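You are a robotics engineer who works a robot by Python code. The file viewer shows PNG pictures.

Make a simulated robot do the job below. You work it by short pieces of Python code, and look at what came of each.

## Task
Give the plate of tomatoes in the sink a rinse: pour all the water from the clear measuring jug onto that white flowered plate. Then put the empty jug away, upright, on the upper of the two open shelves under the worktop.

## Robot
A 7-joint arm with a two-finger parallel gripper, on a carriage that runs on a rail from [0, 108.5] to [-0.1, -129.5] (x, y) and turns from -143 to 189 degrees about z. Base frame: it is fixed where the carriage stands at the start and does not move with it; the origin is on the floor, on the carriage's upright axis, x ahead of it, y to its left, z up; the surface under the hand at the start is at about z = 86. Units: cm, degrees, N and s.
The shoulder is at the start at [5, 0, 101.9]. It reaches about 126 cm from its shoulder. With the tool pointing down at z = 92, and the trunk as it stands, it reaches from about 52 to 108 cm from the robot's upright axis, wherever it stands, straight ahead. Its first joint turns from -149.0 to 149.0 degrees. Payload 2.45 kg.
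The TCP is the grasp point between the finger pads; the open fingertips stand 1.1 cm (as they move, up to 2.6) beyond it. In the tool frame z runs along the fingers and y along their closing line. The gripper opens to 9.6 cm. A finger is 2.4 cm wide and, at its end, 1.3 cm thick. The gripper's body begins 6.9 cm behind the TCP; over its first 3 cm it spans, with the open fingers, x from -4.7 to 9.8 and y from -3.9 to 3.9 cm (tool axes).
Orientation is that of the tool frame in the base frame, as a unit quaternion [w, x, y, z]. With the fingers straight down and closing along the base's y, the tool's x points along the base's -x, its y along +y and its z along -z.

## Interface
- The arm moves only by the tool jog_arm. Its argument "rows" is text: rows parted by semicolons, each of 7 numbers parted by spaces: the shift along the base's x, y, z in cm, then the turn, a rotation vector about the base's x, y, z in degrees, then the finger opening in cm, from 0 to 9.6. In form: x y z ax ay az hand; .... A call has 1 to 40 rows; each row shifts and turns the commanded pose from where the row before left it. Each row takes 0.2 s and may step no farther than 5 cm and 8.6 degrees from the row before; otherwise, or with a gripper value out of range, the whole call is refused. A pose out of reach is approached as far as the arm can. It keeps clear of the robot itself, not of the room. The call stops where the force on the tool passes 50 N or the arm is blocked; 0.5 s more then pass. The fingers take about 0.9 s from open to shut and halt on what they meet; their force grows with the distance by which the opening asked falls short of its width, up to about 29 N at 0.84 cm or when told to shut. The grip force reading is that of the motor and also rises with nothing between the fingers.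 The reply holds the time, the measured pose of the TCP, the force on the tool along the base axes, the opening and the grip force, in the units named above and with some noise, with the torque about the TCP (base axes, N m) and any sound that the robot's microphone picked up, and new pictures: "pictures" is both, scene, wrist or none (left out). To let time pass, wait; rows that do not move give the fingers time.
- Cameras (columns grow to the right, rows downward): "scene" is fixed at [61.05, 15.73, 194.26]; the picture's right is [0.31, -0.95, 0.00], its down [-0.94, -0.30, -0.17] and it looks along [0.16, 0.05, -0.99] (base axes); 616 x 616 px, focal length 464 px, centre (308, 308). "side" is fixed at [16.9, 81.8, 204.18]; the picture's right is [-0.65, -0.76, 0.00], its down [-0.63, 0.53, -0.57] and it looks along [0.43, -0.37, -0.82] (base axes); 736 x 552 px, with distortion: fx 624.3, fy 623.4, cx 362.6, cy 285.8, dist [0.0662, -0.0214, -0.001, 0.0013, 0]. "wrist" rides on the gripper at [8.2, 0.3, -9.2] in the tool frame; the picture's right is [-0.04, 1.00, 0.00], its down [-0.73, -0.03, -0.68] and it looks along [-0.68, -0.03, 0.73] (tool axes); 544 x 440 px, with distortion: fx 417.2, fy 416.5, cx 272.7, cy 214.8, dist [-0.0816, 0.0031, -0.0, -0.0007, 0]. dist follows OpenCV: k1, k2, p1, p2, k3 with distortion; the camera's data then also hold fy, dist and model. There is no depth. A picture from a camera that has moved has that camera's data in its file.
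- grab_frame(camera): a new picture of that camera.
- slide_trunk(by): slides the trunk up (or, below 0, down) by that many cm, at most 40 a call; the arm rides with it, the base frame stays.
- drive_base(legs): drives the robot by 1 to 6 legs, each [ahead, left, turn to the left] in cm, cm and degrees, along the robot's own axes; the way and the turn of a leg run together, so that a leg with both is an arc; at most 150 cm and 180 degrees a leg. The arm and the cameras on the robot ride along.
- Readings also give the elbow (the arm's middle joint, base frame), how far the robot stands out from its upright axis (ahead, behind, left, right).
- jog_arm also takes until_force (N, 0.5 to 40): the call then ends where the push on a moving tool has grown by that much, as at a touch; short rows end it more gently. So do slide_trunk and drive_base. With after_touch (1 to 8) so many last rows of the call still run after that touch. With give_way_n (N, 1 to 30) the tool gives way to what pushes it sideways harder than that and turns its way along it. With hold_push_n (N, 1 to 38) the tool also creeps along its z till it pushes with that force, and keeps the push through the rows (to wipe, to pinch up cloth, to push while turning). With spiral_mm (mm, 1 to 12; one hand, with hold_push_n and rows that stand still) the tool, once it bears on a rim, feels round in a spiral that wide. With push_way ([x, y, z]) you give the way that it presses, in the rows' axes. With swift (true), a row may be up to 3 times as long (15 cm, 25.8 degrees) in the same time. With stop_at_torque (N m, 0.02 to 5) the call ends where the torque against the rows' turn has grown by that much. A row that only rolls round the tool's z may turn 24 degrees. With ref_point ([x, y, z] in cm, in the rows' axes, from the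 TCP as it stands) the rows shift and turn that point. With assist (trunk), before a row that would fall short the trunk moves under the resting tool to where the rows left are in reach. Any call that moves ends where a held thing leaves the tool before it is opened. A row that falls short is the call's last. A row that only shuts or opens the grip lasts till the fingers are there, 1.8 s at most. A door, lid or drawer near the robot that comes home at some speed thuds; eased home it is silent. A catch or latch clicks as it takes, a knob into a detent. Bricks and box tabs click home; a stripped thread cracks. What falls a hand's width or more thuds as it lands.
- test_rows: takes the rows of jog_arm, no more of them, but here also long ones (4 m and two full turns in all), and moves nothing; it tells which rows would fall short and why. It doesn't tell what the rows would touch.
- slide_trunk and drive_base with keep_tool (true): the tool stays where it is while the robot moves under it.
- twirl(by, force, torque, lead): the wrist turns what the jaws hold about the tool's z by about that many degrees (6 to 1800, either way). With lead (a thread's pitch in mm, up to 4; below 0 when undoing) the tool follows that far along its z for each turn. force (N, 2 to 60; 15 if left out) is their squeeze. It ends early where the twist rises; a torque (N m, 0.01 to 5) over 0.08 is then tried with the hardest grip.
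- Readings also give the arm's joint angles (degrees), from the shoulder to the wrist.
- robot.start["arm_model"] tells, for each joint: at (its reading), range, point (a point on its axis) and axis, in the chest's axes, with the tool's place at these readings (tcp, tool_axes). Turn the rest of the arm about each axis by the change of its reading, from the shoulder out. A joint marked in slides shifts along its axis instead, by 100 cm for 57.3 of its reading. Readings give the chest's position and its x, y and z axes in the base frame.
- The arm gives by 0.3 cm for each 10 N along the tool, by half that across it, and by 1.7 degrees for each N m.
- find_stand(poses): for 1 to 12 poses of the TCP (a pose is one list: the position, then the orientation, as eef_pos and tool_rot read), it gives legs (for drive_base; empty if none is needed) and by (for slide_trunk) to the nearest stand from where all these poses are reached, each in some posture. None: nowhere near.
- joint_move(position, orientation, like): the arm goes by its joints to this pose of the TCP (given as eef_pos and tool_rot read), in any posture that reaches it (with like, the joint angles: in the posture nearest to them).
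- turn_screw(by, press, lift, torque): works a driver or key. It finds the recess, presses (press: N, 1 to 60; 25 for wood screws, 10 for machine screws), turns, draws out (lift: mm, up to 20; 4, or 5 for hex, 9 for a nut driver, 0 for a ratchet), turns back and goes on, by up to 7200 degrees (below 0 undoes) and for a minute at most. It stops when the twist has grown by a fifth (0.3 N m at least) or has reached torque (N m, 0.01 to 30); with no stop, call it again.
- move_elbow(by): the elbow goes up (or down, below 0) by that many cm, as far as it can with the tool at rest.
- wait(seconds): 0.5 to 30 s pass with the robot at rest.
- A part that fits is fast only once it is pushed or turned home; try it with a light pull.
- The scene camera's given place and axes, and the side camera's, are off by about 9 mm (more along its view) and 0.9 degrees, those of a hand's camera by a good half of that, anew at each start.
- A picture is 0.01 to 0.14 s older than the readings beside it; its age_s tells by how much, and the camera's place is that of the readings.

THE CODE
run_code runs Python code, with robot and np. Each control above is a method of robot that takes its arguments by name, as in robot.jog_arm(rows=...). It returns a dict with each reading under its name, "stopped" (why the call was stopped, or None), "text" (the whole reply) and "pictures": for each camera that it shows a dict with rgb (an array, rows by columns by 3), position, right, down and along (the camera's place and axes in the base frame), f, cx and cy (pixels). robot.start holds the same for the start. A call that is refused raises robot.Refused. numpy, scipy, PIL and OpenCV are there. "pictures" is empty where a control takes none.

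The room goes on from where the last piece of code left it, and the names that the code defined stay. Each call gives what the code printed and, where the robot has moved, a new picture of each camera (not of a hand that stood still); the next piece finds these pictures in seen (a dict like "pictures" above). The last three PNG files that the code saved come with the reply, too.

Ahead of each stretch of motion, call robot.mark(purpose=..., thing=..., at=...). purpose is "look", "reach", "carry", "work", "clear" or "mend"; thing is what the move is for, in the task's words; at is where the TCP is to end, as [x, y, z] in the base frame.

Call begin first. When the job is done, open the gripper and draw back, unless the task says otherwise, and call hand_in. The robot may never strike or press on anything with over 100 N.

Request:
begin()

```text
The code runs in /workdir/runs/start0.
time_s: 0.0
eef_pos: [85.38, 32.45, 115.03]
tool_rot: [0.0, -0.001, 1.0, 0.0]
force: [0.5, 0.3, 0.9]
torque: [0.04, -0.02, 0.01]
gripper_width: 9.6
grip_force: 0.1
joint angles: [-22.0, 111.8, 12.1, 15.0, 0.0, -111.8, 22.0]
elbow: [76.63, 29.15, 133.05]
trunk travel left (down, up): [-52.4, 18.6]
robot x, y, heading: [0.1, -0.12, -0.3]
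stands out: [90.2, 21.9, 129.5, 150.5]
chest position: [-0.02, -0.05, 102.0]
chest axes: [[1.0, 0.0, 0.0], [0.0, 1.0, 0.0], [0.0, 0.0, 1.0]]
at 0 s; pictures: scene, wrist, side
```

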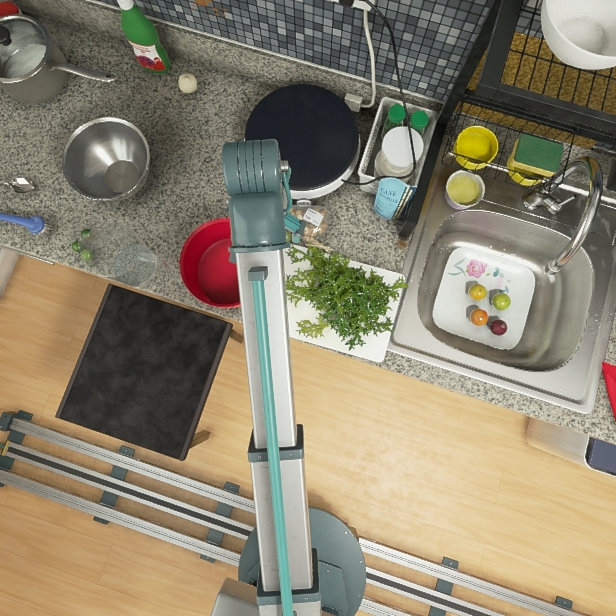

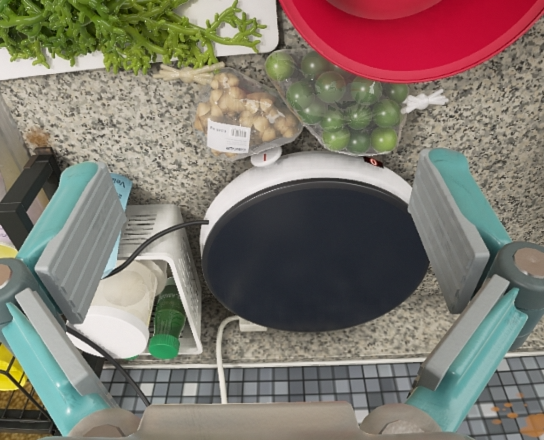

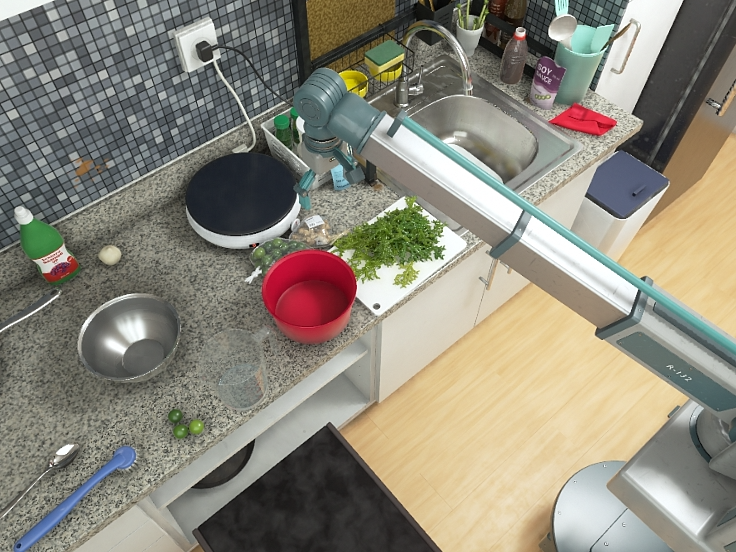

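```python
import json, pprint
from PIL import Image
s=robot.start
for k,v in s.items():
    if k not in('pictures',): print(k, v)
for n,p in s['pictures'].items():
    print(n,{k:v for k,v in p.items() if k!='rgb'})
def crop(p,box,sc,name):
    im=Image.fromarray(p['rgb'] if isinstance(p,dict) else p).crop(box)
    im=im.resize((int(im.width*sc),int(im.height*sc)),Image.BICUBIC); im.save(name)
crop(s['pictures']['side'],(170,290,330,430),6,'a.png')
crop(s['pictures']['scene'],(80,210,200,320),8,'b.png')
crop(s['pictures']['side'],(120,300,420,552),3.5,'c.png')
```

```text
stopped None
text time_s: 0.0
eef_pos: [85.38, 32.45, 115.03]
tool_rot: [0.0, -0.001, 1.0, 0.0]
force: [0.5, 0.3, 0.9]
torque: [0.04, -0.02, 0.01]
gripper_width: 9.6
grip_force: 0.1
joint angles: [-22.0, 111.8, 12.1, 15.0, 0.0, -111.8, 22.0]
elbow: [76.63, 29.15, 133.05]
trunk travel left (down, up): [-52.4, 18.6]
robot x, y, heading: [0.1, -0.12, -0.3]
stands out: [90.2, 21.9, 129.5, 150.5]
chest position: [-0.02, -0.05, 102.0]
chest axes: [[1.0, 0.0, 0.0], [0.0, 1.0, 0.0], [0.0, 0.0, 1.0]]
time_s 0.0
eef_pos [85.38, 32.45, 115.03]
tool_rot [0.0, -0.001, 1.0, 0.0]
force [0.5, 0.3, 0.9]
torque [0.04, -0.02, 0.01]
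gripper_width 9.6
grip_force 0.1
joint angles [-22.0, 111.8, 12.1, 15.0, 0.0, -111.8, 22.0]
elbow [76.63, 29.15, 133.05]
trunk travel left (down, up) [-52.4, 18.6]
robot x, y, heading [0.1, -0.12, -0.3]
stands out [90.2, 21.9, 129.5, 150.5]
chest position [-0.02, -0.05, 102.0]
chest axes [[1.0, 0.0, 0.0], [0.0, 1.0, 0.0], [0.0, 0.0, 1.0]]
arm_model {'at': [-21.98, 111.84, 12.14, 15.01, 0.0, -111.84, 21.98], 'range': [[-147.0, 147.0], [38.0, 138.0], [0.0, 17.0], [0.0, 17.0], [-164.0, 164.0], [-115.0, 115.0], [-172.0, 172.0]], 'point': [[5.0, 0.0, -13.0], [5.0, 0.0, 0.0], [52.5, 19.17, 20.53], [76.76, 28.96, 31.01], [76.76, 28.96, 31.01], [85.37, 32.44, 34.73], [85.37, 32.44, 28.23]], 'axis': [[0.0, 0.0, -1.0], [0.3743, -0.9273, 0.0], [0.8608, 0.3474, 0.372], [0.8608, 0.3474, 0.372], [0.8608, 0.3474, 0.372], [0.3743, -0.9273, 0.0], [0.0, 0.0, -1.0]], 'slides': [False, False, True, True, False, False, False], 'tcp': [85.37, 32.44, 13.07], 'tool_axes': [[-1.0, 0.0001, 0.0], [0.0001, 1.0, 0.0], [0.0, 0.0, -1.0]]}
scene {'position': array([ 61.05,  15.73, 194.26]), 'right': array([ 0.3076, -0.9515,  0.    ]), 'down': array([-0.9385, -0.3034, -0.165 ]), 'along': array([ 0.157 ,  0.0508, -0.9863]), 'f': 464.5, 'cx': 308.0, 'cy': 308.0, 'age_s': 0.122}
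wrist {'position': array([ 77.12,  32.76, 124.27]), 'right': array([ 0.0406,  0.9992, -0.0011]), 'down': array([ 0.734 , -0.0291,  0.6786]), 'along': array([ 0.678 , -0.0284, -0.7346]), 'f': 417.2, 'cx': 272.7, 'cy': 214.8, 'fy': 416.5, 'dist': array([-0.0816,  0.0031, -0.    , -0.0007,  0.    ]), 'model': 'radial', 'age_s': 0.121}
side {'position': array([ 16.9 ,  81.8 , 204.18]), 'right': array([-0.6466, -0.7628,  0.    ]), 'down': array([-0.6281,  0.5325, -0.5674]), 'along': array([ 0.4328, -0.3669, -0.8235]), 'f': 624.3, 'cx': 362.6, 'cy': 285.8, 'fy': 623.4, 'dist': array([ 0.0662, -0.0214, -0.001 ,  0.0013,  0.    ]), 'model': 'radial', 'age_s': 0.125}
at 0 s; pictures: a.png, b.png, c.png
```

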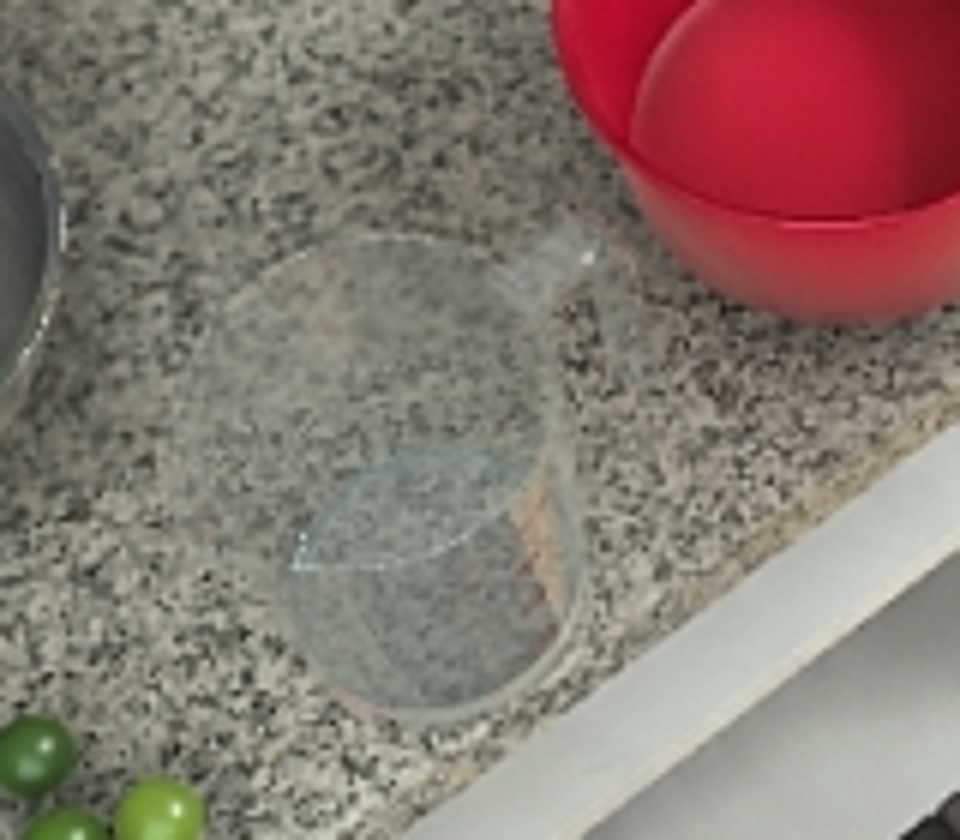

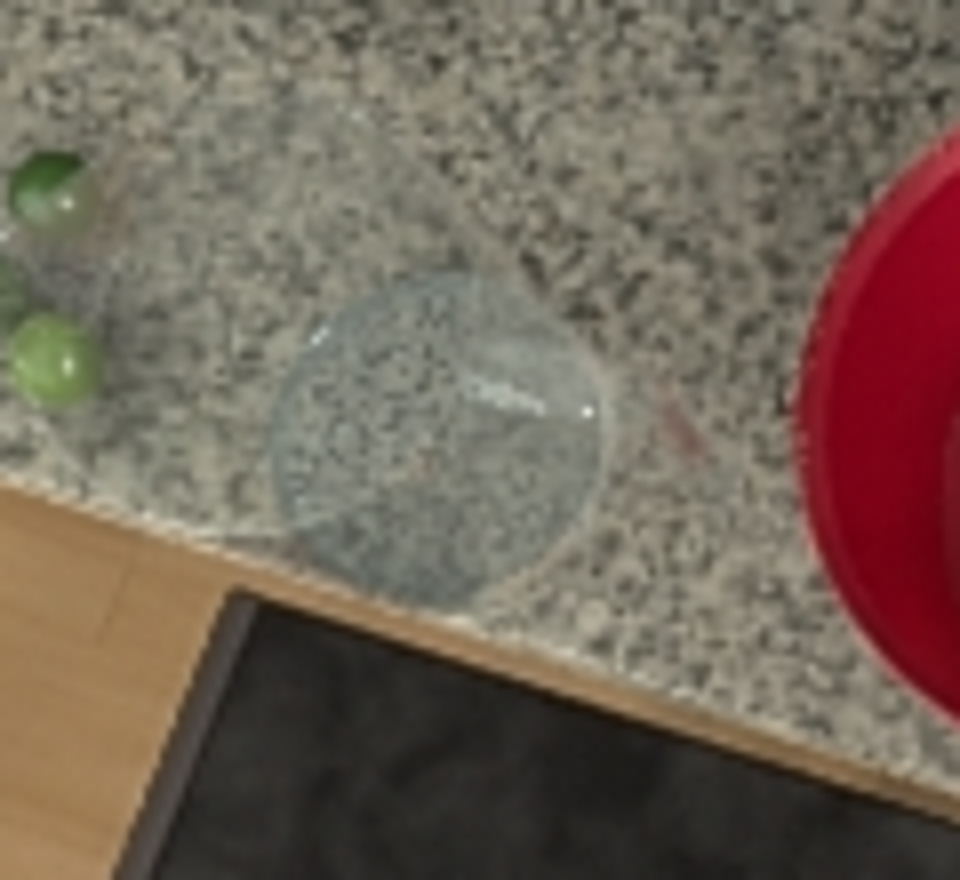

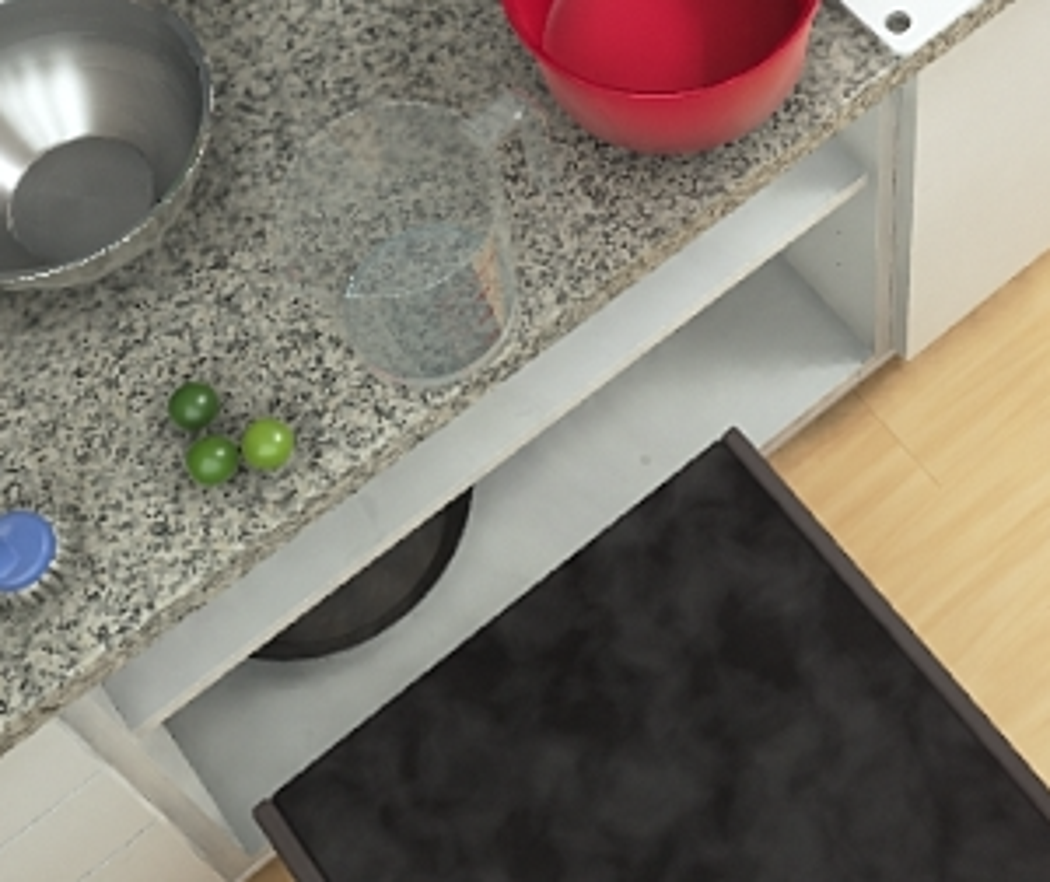

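```python
import cv2
from scipy.spatial.transform import Rotation as R
from scipy.optimize import least_squares
np.set_printoptions(precision=2,suppress=True,linewidth=150)
def getpic(cam):
    r=robot.grab_frame(camera=cam)
    return r['pictures'][cam] if 'pictures' in r else r
def avg(cam,n=8):
    ps=[getpic(cam) for i in range(n)]
    p=dict(ps[-1]); p['rgb']=np.mean([q['rgb'].astype(float) for q in ps],0).round().astype(np.uint8); return p
def K(p): return np.array([[p['f'],0,p['cx']],[0,p.get('fy',p['f']),p['cy']],[0,0,1.]])
def D(p): return np.array(p.get('dist',np.zeros(5)),float)
def RM(p): return np.array([p['right'],p['down'],p['along']],float)
def ray(p,u,v):
    x=cv2.undistortPoints(np.array([[[u,v]]],float),K(p),D(p))[0,0]
    d=RM(p).T@np.array([x[0],x[1],1]); return np.array(p['position'],float),d/np.linalg.norm(d)
def onp(p,u,v,val,ax=2):
    o,d=ray(p,u,v); return o+d*(val-o[ax])/d[ax]
def proj(p,P):
    P=np.atleast_2d(np.array(P,float)); c=(P-p['position'])@RM(p).T
    return cv2.projectPoints(c,np.zeros(3),np.zeros(3),K(p),D(p))[0][:,0]
def tri(*obs):
    A=np.zeros((3,3));b=np.zeros(3);rs=[ray(*o) for o in obs]
    for o,d in rs:
        M=np.eye(3)-np.outer(d,d);A+=M;b+=M@o
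    X=np.linalg.solve(A,b)
    return X,[round(float(np.linalg.norm(np.cross(X-o,d))),2) for o,d in rs]
SC=avg('scene');SD=avg('side');W0=avg('wrist')
def gcrop(p,box,sc,name,step=10,pts=None,gain=None):
    from PIL import ImageDraw
    a=p['rgb'] if isinstance(p,dict) else p
    im=Image.fromarray(a).crop(box)
    im=im.resize((int(im.width*sc),int(im.height*sc)),Image.BICUBIC)
    d=ImageDraw.Draw(im)
    for u in range((box[0]//step+1)*step,box[2],step):
        x=(u+.5-box[0])*sc; d.line([x,0,x,8],fill='yellow'); d.text((x-8,9),str(u),fill='yellow')
    for v in range((box[1]//step+1)*step,box[3],step):
        y=(v+.5-box[1])*sc; d.line([0,y,8,y],fill='yellow'); d.text((10,y-5),str(v),fill='yellow')
    if pts is not None:
        for u,v in pts:
            x=(u+.5-box[0])*sc;y=(v+.5-box[1])*sc; d.ellipse([x-1.5,y-1.5,x+1.5,y+1.5],fill='red')
    im.save(name)
gcrop(SC,(380,130,616,420),4,'a.png',20)
gcrop(SD,(370,0,640,220),4,'b.png',20)
gcrop(SC,(30,200,260,480),4,'c.png',20)
print(robot.wait.__doc__)
```

```text
None
at 0 s; pictures: a.png, b.png, c.png
```

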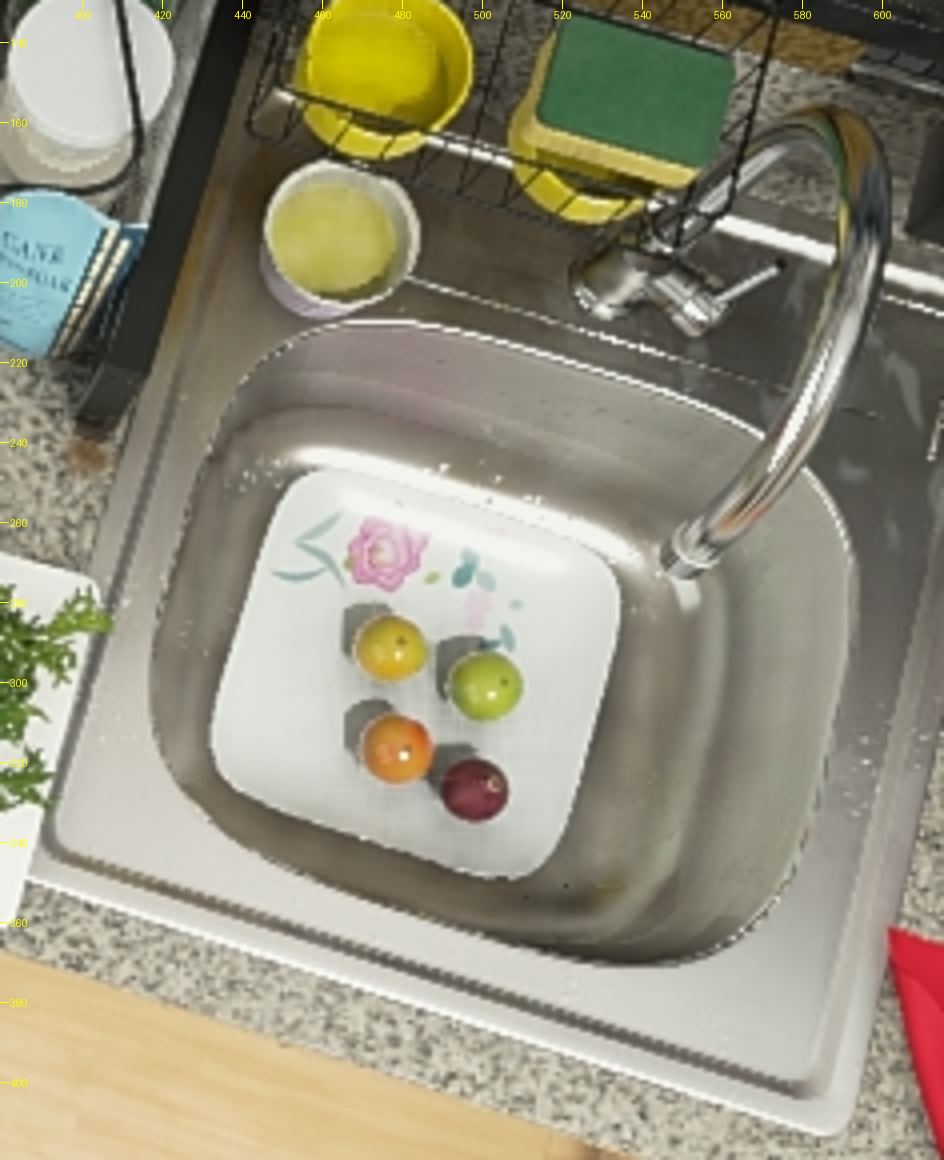

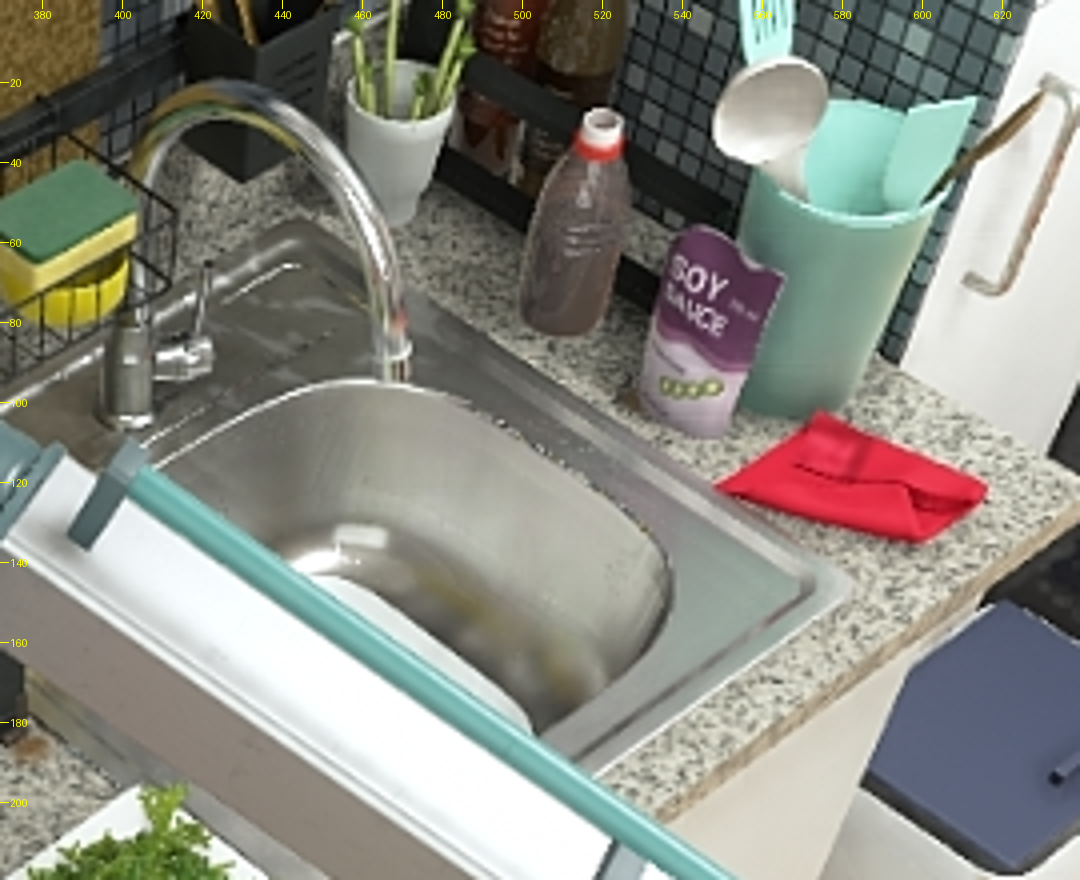

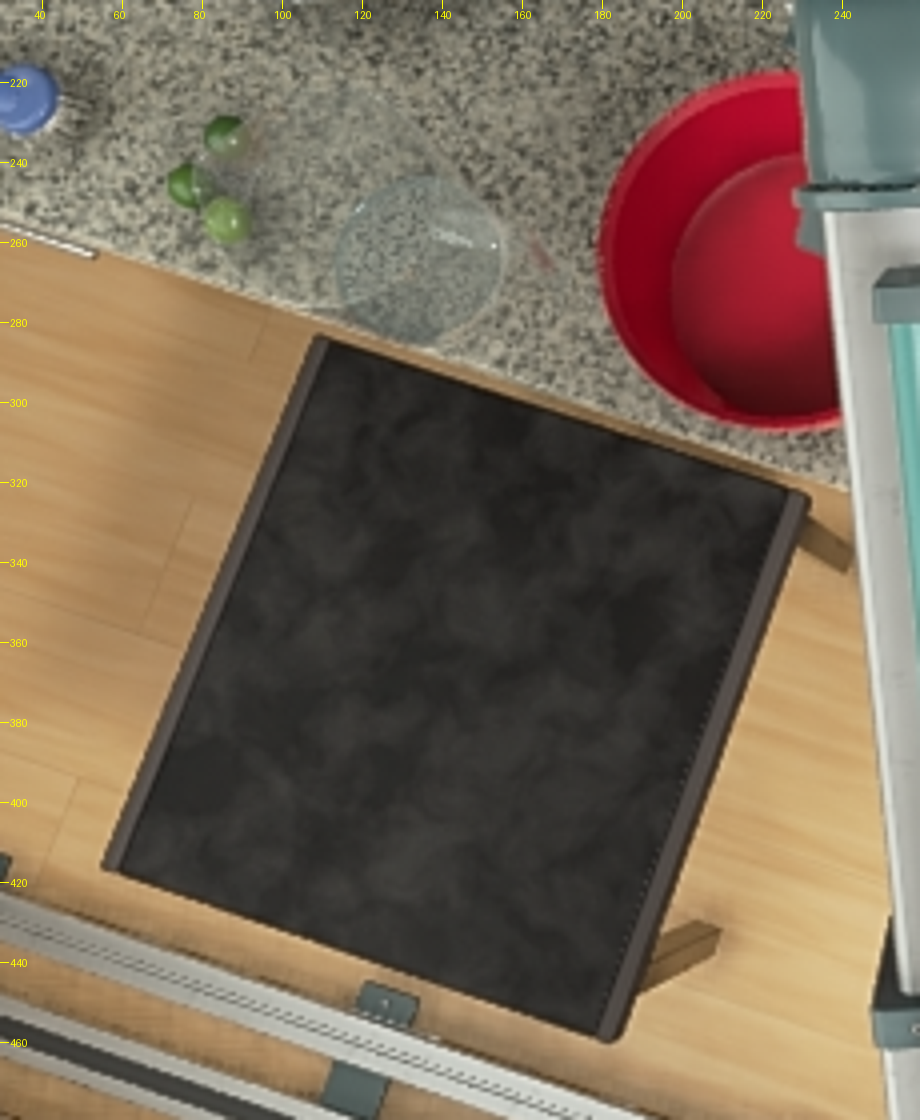

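```python
L={'lime1':((85.3,232.5),(175,415.6)),'lime2':((76,245.3),(180.3,430.8)),'lime3':((85.6,253.7),(196,426.2)),'garlic':((187,83),(110,254)),
'stool1':((231.3,323.5),(329.5,421.5)),'stool2':((108,282.7),(192.3,529.8)),'sinkc':((591,413),(582,144)),'outlet':((549,271),(468,93)),'rust':((401,243),(377,185.5)),'tapbase':((529,202),(401,103)),'lever':((574,195),(421,65))}
for k,(a,b) in L.items(): print(k,*tri((SC,*a),(SD,*b)))
print('edge',[onp(SC,u,v,86) for u,v in [(30,254),(140,287),(240,321),(380,367),(530,416)]])
print('edge side',[onp(SD,u,v,86) for u,v in [(120,511),(250,415),(380,320),(535,203),(640,124)]])
gcrop(SD,(290,290,410,440),7,'a.png',10)
gcrop(SD,(100,450,230,552),8,'b.png',10)
gcrop(SD,(185,310,295,420),9,'c.png',10)
```

```text
lime1 [79.17 78.23 86.3 ] [0.14, 0.14]
lime2 [75.53 79.04 86.55] [0.06, 0.06]
lime3 [74.37 76.18 86.37] [0.0, 0.0]
garlic [124.33  68.79  86.26] [0.05, 0.05]
stool1 [72.67 45.91 43.75] [0.3, 0.3]
stool2 [72.6  88.68 44.75] [0.03, 0.03]
sinkc [ 75.81 -47.01  85.58] [0.97, 0.97]
outlet [ 99.88 -24.83  99.17] [0.69, 0.69]
rust [101.3    4.84  84.46] [0.4, 0.4]
tapbase [122.3  -23.    83.06] [0.62, 0.62]
lever [121.16 -28.65  93.84] [0.54, 0.54]
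edge [array([70.23, 89.11, 86.  ]), array([70.8 , 60.93, 86.  ]), array([70.41, 35.57, 86.  ]), array([70.24,  1.2 , 86.  ]), array([ 70.12, -34.4 ,  86.  ])]
edge side [array([69.54, 95.07, 86.  ]), array([69.58, 66.75, 86.  ]), array([69.49, 32.16, 86.  ]), array([ 70.31, -20.2 ,  86.  ]), array([ 70.98, -63.67,  86.  ])]
at 0 s; pictures: a.png, b.png, c.png
```

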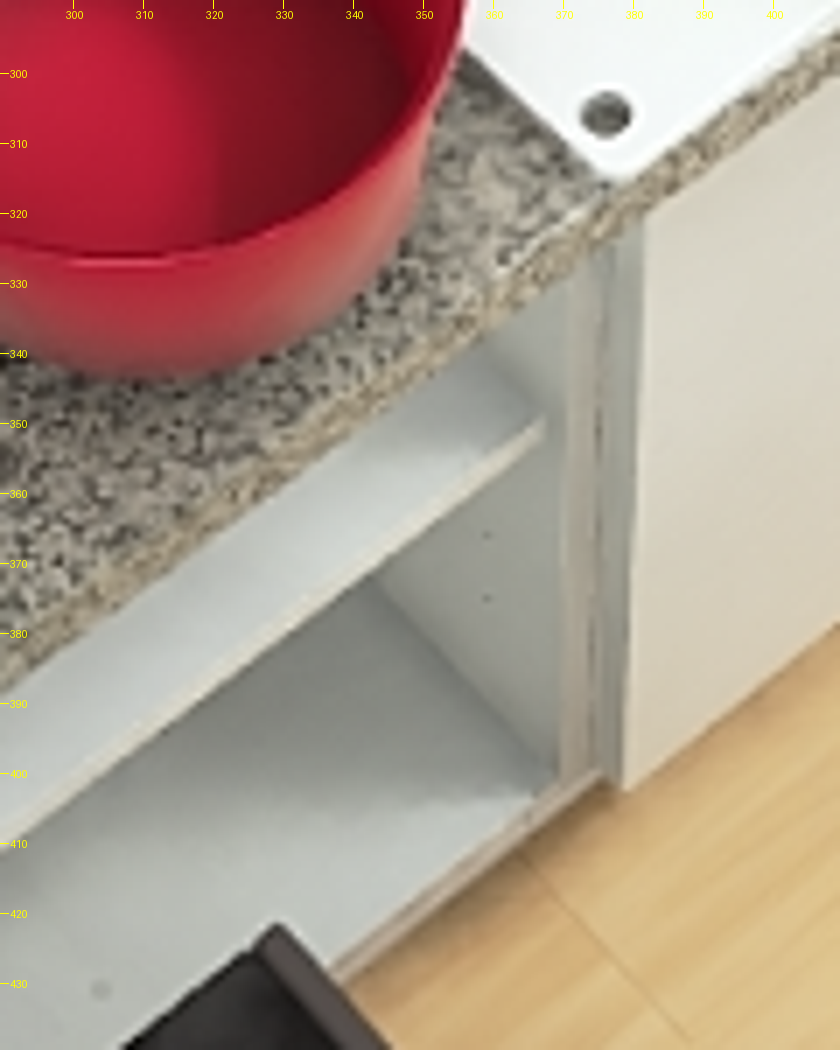

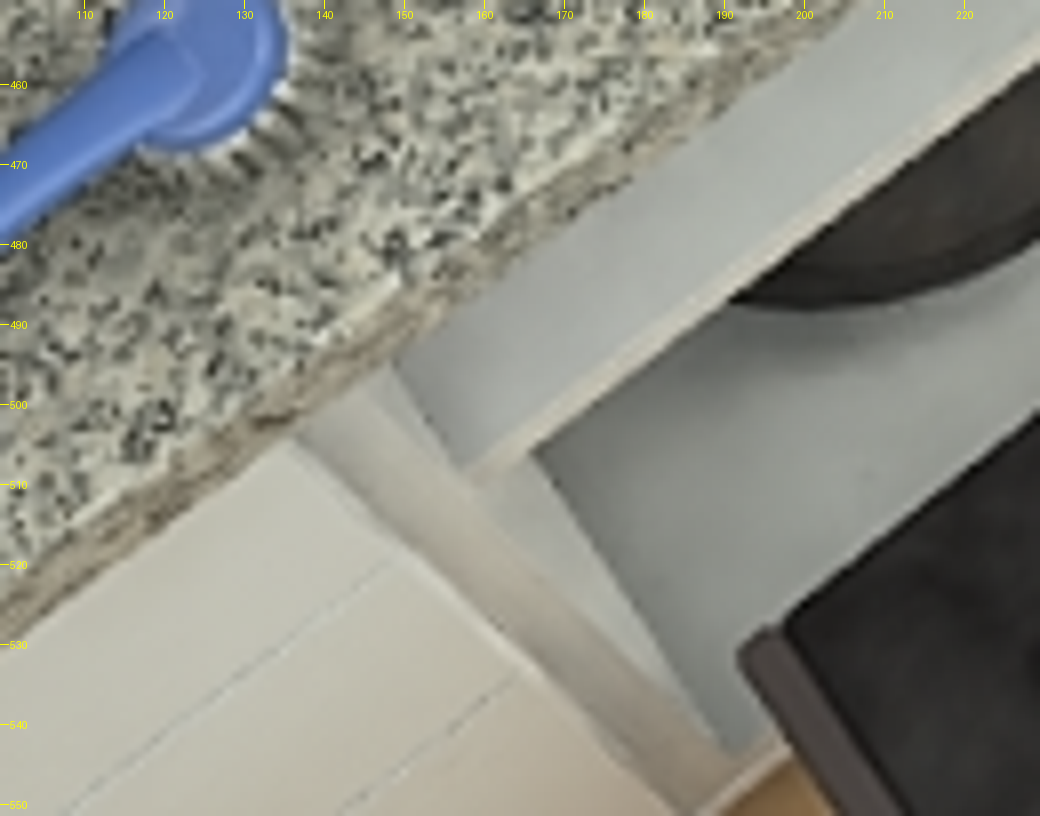

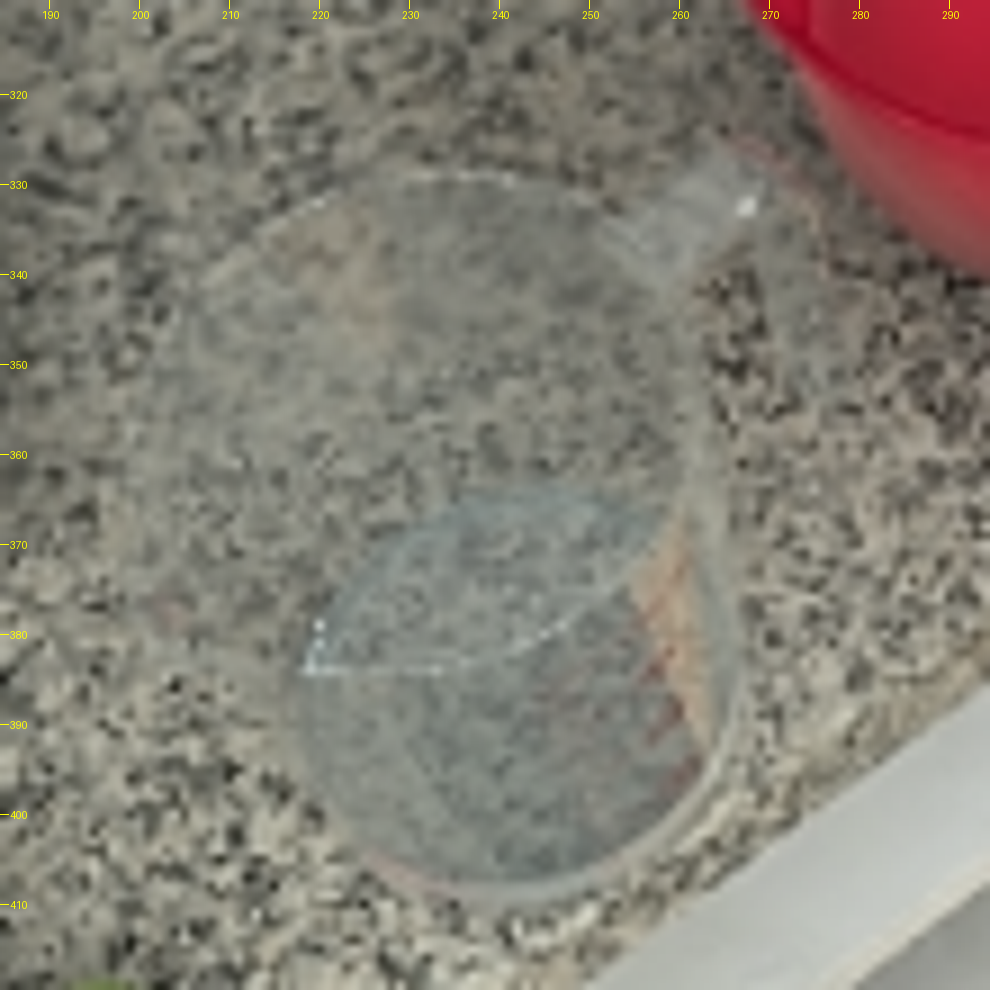

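```python
def circ(c,r,z,n=72):
    a=np.linspace(0,2*np.pi,n,endpoint=False); return np.c_[c[0]+r*np.cos(a),c[1]+r*np.sin(a),np.full(n,z)]
def fitcirc(obs,x0,fixz=None):
    def f(x):
        z=x[3] if fixz is None else fixz
        return [np.linalg.norm(onp(p,u,v,z)[:2]-x[:2])-x[2] for p,pts in obs for u,v in pts]+[1e-4*(x[3]-x0[3])]
    s=least_squares(f,x0); return s.x,np.std(s.fun)
rim=fitcirc([(SD,[(208,340.5),(220,332),(234,329),(241,329.7),(250,332.5),(259,368),(252,375.5),(245,380),(233,383.8),(219,383.7)]),(SC,[(104.5,276.8),(114,276.3),(129.5,269.5),(123.5,224),(92,268.3)])],[76,64,6,99])
print('rim',rim)
wat=fitcirc([(SD,[(220,379),(227,369),(235,365),(245,363.5),(255,365.5)]),(SC,[(113.3,265),(119,251.5),(135,243.3),(150,250),(155.3,263),(150,277),(135,285.3),(119,280)])],[76,64,5,88]);print('water',wat)
print('base',fitcirc([(SD,[(225,405),(232,408.7),(242,409.7),(252,406.8),(260,400),(266,390)])],[76,64,4.7,85],84.8))
print('handle corner',tri((SC,152.8,260.8),(SD,267.3,332.3)))
bowl=fitcirc([(SD,[(262,290),(272,265),(310,249),(345,262),(357,285),(345,311),(305,327),(272,314)]),(SC,[(179,262),(190,233),(222,217),(190,291),(225,306.5)])],[79,41,10,95]);print('bowl',bowl)
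for z in (68,72,76): print(z,[onp(SC,u,v,z) for u,v in [(483,298),(452,247),(535,273),(514,349),(432,323),(477,291),(501,301),(478.5,316),(498,327)]])
for x in (73,75,77): print('shelf',x,[onp(SD,u,v,x,0) for u,v in [(366.8,348.7),(157.5,508.3),(369,400.5),(191,543.5),(378.5,402.5)]])
print('stool',[onp(SC,u,v,45) for u,v in [(54,416),(184,460),(231,323),(108,283)]])
gcrop(SC,(70,205,190,305),9,'a.png',10)
gcrop(SC,(70,205,190,305),9,'b.png',10,pts=proj(SC,circ(rim[0],rim[0][2],rim[0][3])))
gcrop(SD,(185,310,295,420),9,'c.png',10,pts=proj(SD,circ(rim[0],rim[0][2],rim[0][3])))
```

```text
rim (array([75.57, 64.16,  5.93, 99.32]), np.float64(0.18090532984988136))
water (array([75.61, 64.15,  5.11, 86.41]), np.float64(0.13656300951638903))
base (array([76.3 , 64.34,  5.03, 85.  ]), np.float64(0.04030371888774854))
handle corner (array([76.21, 55.73, 97.67]), [0.31, 0.31])
bowl (array([81.45, 41.79, 10.04, 94.87]), np.float64(0.16817925664496478))
68 [array([ 98.71, -22.96,  68.  ]), array([110.21, -11.01,  68.  ]), array([110.06, -35.01,  68.  ]), array([ 87.61, -34.47,  68.  ]), array([ 87.64, -11.39,  68.  ]), array([100.11, -20.89,  68.  ]), array([ 99.42, -27.9 ,  68.  ]), array([ 93.44, -23.03,  68.  ]), array([ 92.13, -28.87,  68.  ])]
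72 [array([ 97.51, -21.73,  72.  ]), array([108.66, -10.17,  72.  ]), array([108.51, -33.4 ,  72.  ]), array([ 86.77, -32.88,  72.  ]), array([ 86.79, -10.53,  72.  ]), array([ 98.87, -19.73,  72.  ]), array([ 98.2 , -26.52,  72.  ]), array([ 92.41, -21.81,  72.  ]), array([ 91.14, -27.46,  72.  ])]
76 [array([ 96.32, -20.51,  76.  ]), array([107.1 ,  -9.32,  76.  ]), array([106.96, -31.79,  76.  ]), array([ 85.93, -31.29,  76.  ]), array([85.95, -9.67, 76.  ]), array([ 97.64, -18.57,  76.  ]), array([ 96.99, -25.14,  76.  ]), array([ 91.39, -20.58,  76.  ]), array([ 90.16, -26.05,  76.  ])]
shelf 73 [array([73.  , 32.89, 68.85]), array([73.  , 90.94, 67.85]), array([73.  , 31.83, 36.75]), array([73.  , 90.99, 36.02]), array([73. , 28. , 29.8])]
shelf 75 [array([75.  , 31.15, 64.03]), array([75.  , 91.27, 62.99]), array([75.  , 30.05, 30.78]), array([75.  , 91.32, 30.02]), array([75.  , 26.09, 23.58])]
shelf 77 [array([77.  , 29.4 , 59.21]), array([77.  , 91.59, 58.13]), array([77.  , 28.27, 24.81]), array([77.  , 91.65, 24.03]), array([77.  , 24.17, 17.36])]
stool [array([27.63, 88.65, 45.  ]), array([27.73, 45.22, 45.  ]), array([72.44, 45.64, 45.  ]), array([72.51, 88.54, 45.  ])]
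at 0 s; pictures: a.png, b.png, c.png
```

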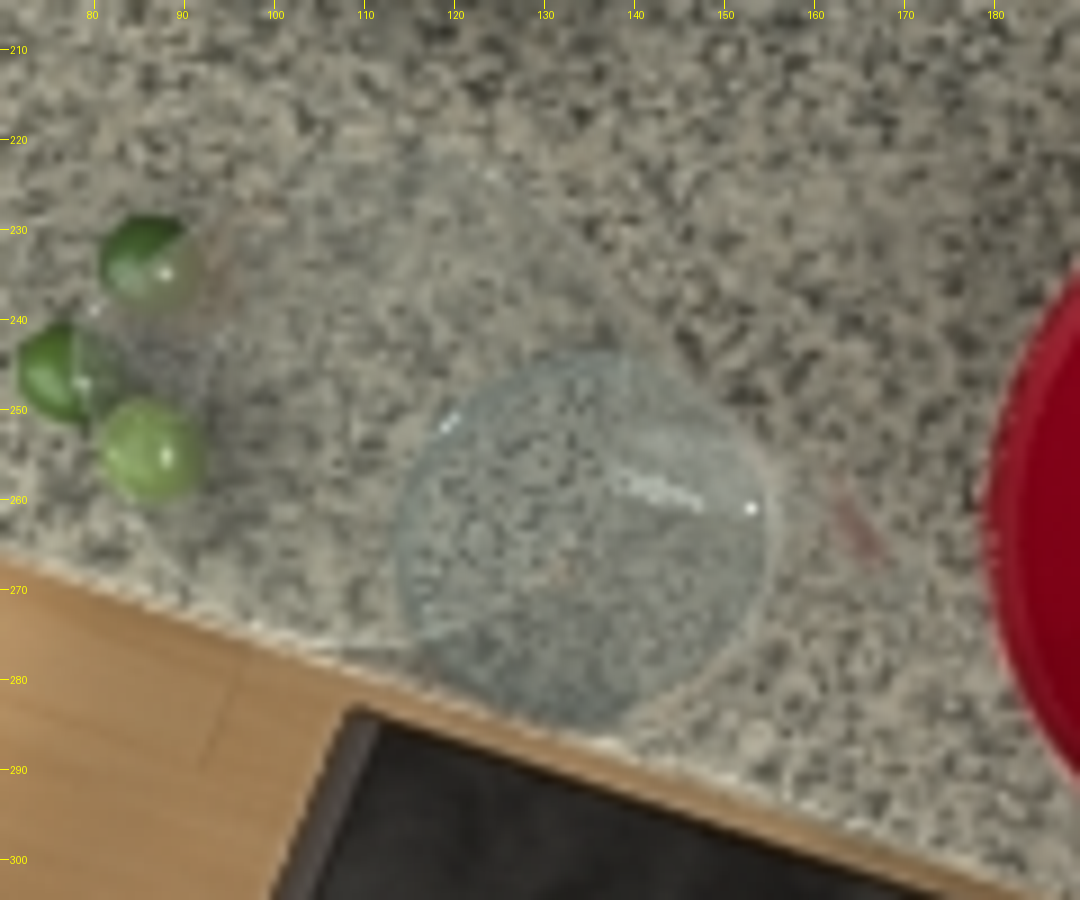

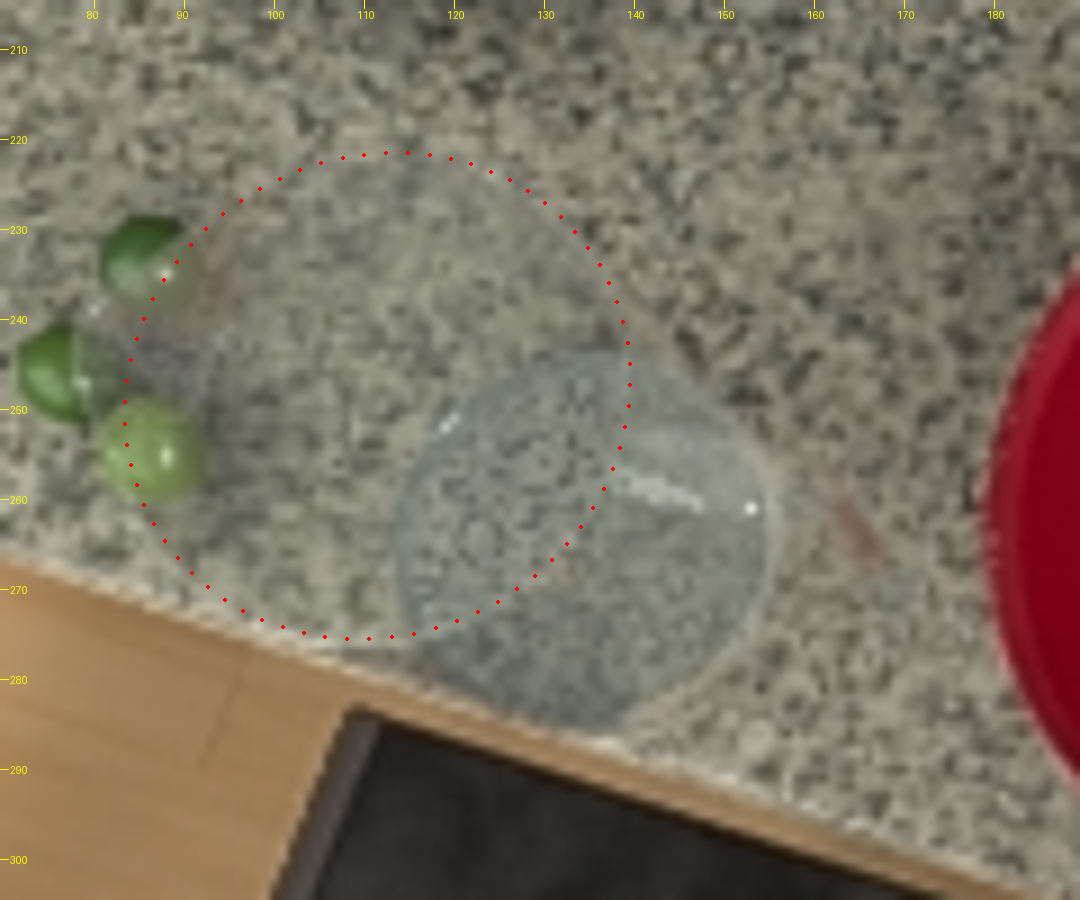

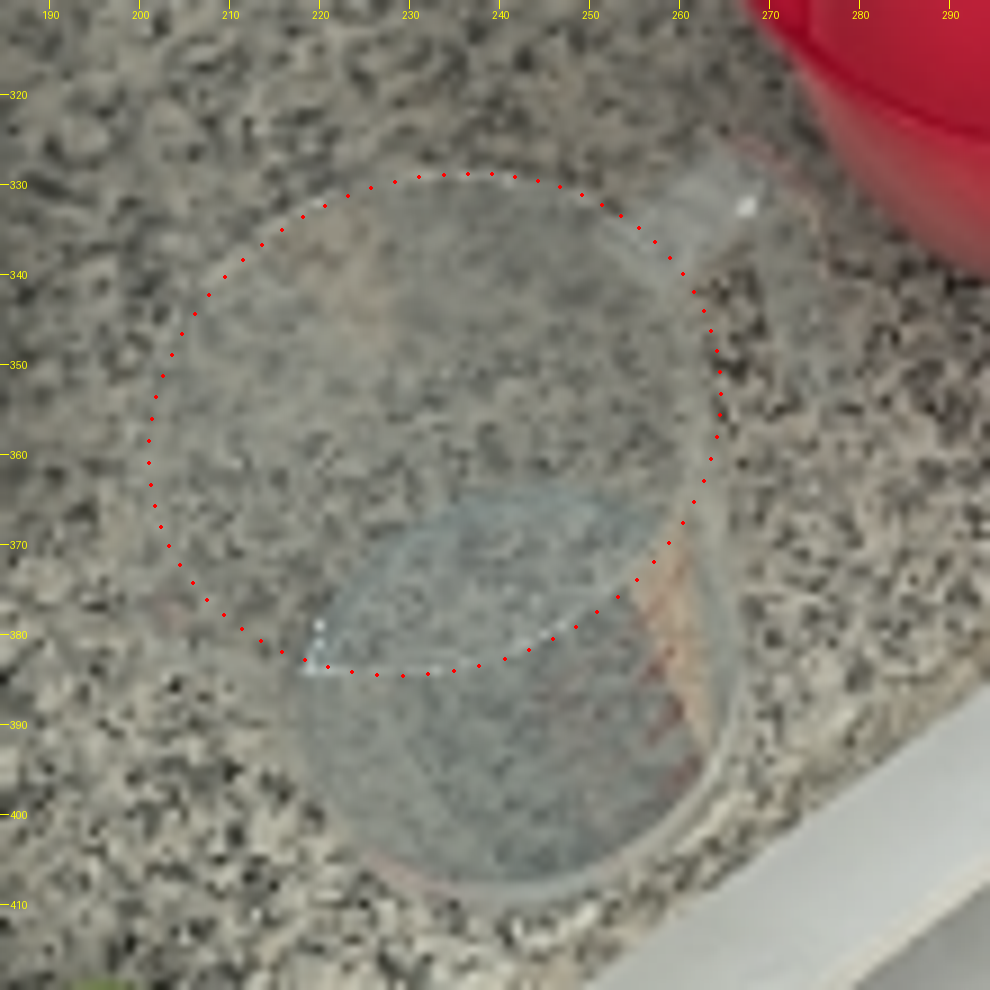

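```python
AM=robot.start['arm_model']
def fk(q,chest=(0,0,102.)):
    T=np.eye(4);Ts=[]
    for i in range(7):
        d=q[i]-AM['at'][i];a=np.array(AM['axis'][i]);a=a/np.linalg.norm(a);p=np.array(AM['point'][i]);M=np.eye(4)
        if AM['slides'][i]: M[:3,3]=a*d*100/57.3
        else:
            M[:3,:3]=R.from_rotvec(a*np.radians(d)).as_matrix();M[:3,3]=p-M[:3,:3]@p
        T=T@M
    return T[:3,:3]@AM['tcp']+T[:3,3]+chest, R.from_matrix(T[:3,:3]@np.array(AM['tool_axes']).T)
def ik(P,Q,q0,chest=(0,0,102.)):
    ex=lambda x:[x[0],x[1],x[2],x[2],x[3],x[4],x[5]]
    def f(x):
        p,r=fk(ex(x),chest);return np.r_[p-P,(r*Q.inv()).as_rotvec()*30]
    s=least_squares(f,[q0[0],q0[1],(q0[2]+q0[3])/2,q0[4],q0[5],q0[6]]);return np.array(ex(s.x))
def q2r(q): return R.from_quat([q[1],q[2],q[3],q[0]])
def r2q(r): x=r.as_quat(); return [float(x[3]),float(x[0]),float(x[1]),float(x[2])]
R0=R.from_matrix(np.array([[0,0,1],[0,-1,0],[1,0,0.]]).T)
def ori(yaw,pitch,tilt=0): return R.from_euler('z',yaw,degrees=True)*R.from_euler('x',-tilt,degrees=True)*R.from_euler('y',pitch,degrees=True)*R0
P1=np.array([65,55,104.]);Q1=ori(4,10)
q1=ik(P1,Q1,[-50,90,5,5,90,50,90]);print(q1)
q0=np.array(robot.start['joint angles'])
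for t in np.linspace(0,1,11):
    p,r=fk(q0+(q1-q0)*t);print(round(t,1),p,r.apply([0,0,1]),p+r.apply([9.8,0,-9]))
q=q1
for P,Q in [([76,55,94],ori(4,10)),([70,50,112],ori(0,10)),([80,-30,108],ori(-35,10)),([92,-20,103],ori(-35,10,115)),([62,45,62],ori(0,10)),([88,50,58],ori(0,10))]:
    q=ik(np.array(P),Q,q);print(P,q)
```

```text
[-54.11  94.98   5.82   5.82 106.78  52.11  75.58]
0.0 [ 85.31  32.45 114.98] [ 0.  0. -1.] [ 75.51  32.45 123.98]
0.1 [ 85.11  42.14 112.55] [ 0.15  0.27 -0.95] [ 74.11  39.84 119.67]
0.2 [ 83.59  51.34 112.31] [ 0.24  0.54 -0.81] [ 71.9   47.62 117.46]
0.3 [ 81.22  58.94 113.81] [ 0.31  0.75 -0.59] [ 69.1   54.72 117.32]
0.4 [ 78.63  64.19 116.25] [ 0.38  0.86 -0.33] [ 66.19  60.26 118.83]
0.5 [ 76.35  66.85 118.58] [ 0.47  0.88 -0.09] [ 63.69  63.66 121.13]
0.6 [ 74.59  67.1  119.77] [0.59 0.8  0.1 ] [ 61.95  64.8  123.22]
0.7 [ 73.18  65.45 119.01] [0.73 0.65 0.19] [ 60.99  63.93 124.11]
0.8 [ 71.59  62.54 115.94] [0.87 0.47 0.16] [ 60.43  61.56 123.11]
0.9 [ 69.1   58.93 110.72] [0.96 0.27 0.03] [ 59.63  58.25 120.04]
1.0 [ 65.  55. 104.] [ 0.98  0.07 -0.17] [ 57.86  54.5  115.21]
[76, 55, 94] [-47.11  86.68   7.79   7.79 101.07  43.29  84.17]
[70, 50, 112] [-48.87 101.71   6.25   6.25 112.12  53.19  67.08]
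[80, -30, 108] [ 17.16  99.21   4.3    4.3  136.81  26.16  43.31]
[92, -20, 103] [  3.98  89.53   7.35   7.35  82.93  40.34 -18.97]
[62, 45, 62] [-51.6   57.74   6.28   6.28  76.9   52.41 123.23]
[88, 50, 58] [-39.04  63.12  12.33  12.33  72.89  40.46 120.04]
at 0 s; pictures: none, as the robot has not moved
```

```python
P1=[65.5,54.4,103.];Q1=ori(6,10)
q1=ik(np.array(P1),Q1,q1)
robot.mark(purpose='reach',thing='clear measuring jug',at=[75.5,55.5,94.5])
r=robot.joint_move(position=P1,orientation=r2q(Q1),like=[float(v) for v in q1]);print(r['text'])
W1=avg('wrist');SC1=avg('scene');SD1=avg('side')
gcrop(W1,(0,0,544,440),2,'a.png',20)
```

```text
time_s: 4.7
eef_pos: [65.49, 54.37, 102.88]
tool_rot: [-0.036, 0.765, 0.041, 0.642]
force: [-0.2, 0.7, -0.4]
torque: [-0.02, -0.01, -0.02]
gripper_width: 9.6
grip_force: 0.1
joint angles: [-53.0, 94.1, 4.4, 6.8, 107.0, 48.8, 75.6]
elbow: [38.35, 44.38, 106.03]
trunk travel left (down, up): [-52.4, 18.6]
robot x, y, heading: [0.1, -0.12, -0.3]
stands out: [67.4, 21.8, 129.5, 150.5]
chest position: [-0.02, -0.05, 102.0]
chest axes: [[1.0, 0.0, 0.0], [0.0, 1.0, 0.0], [0.0, 0.0, 1.0]]
at 5 s; pictures: scene, wrist, side, a.png
```

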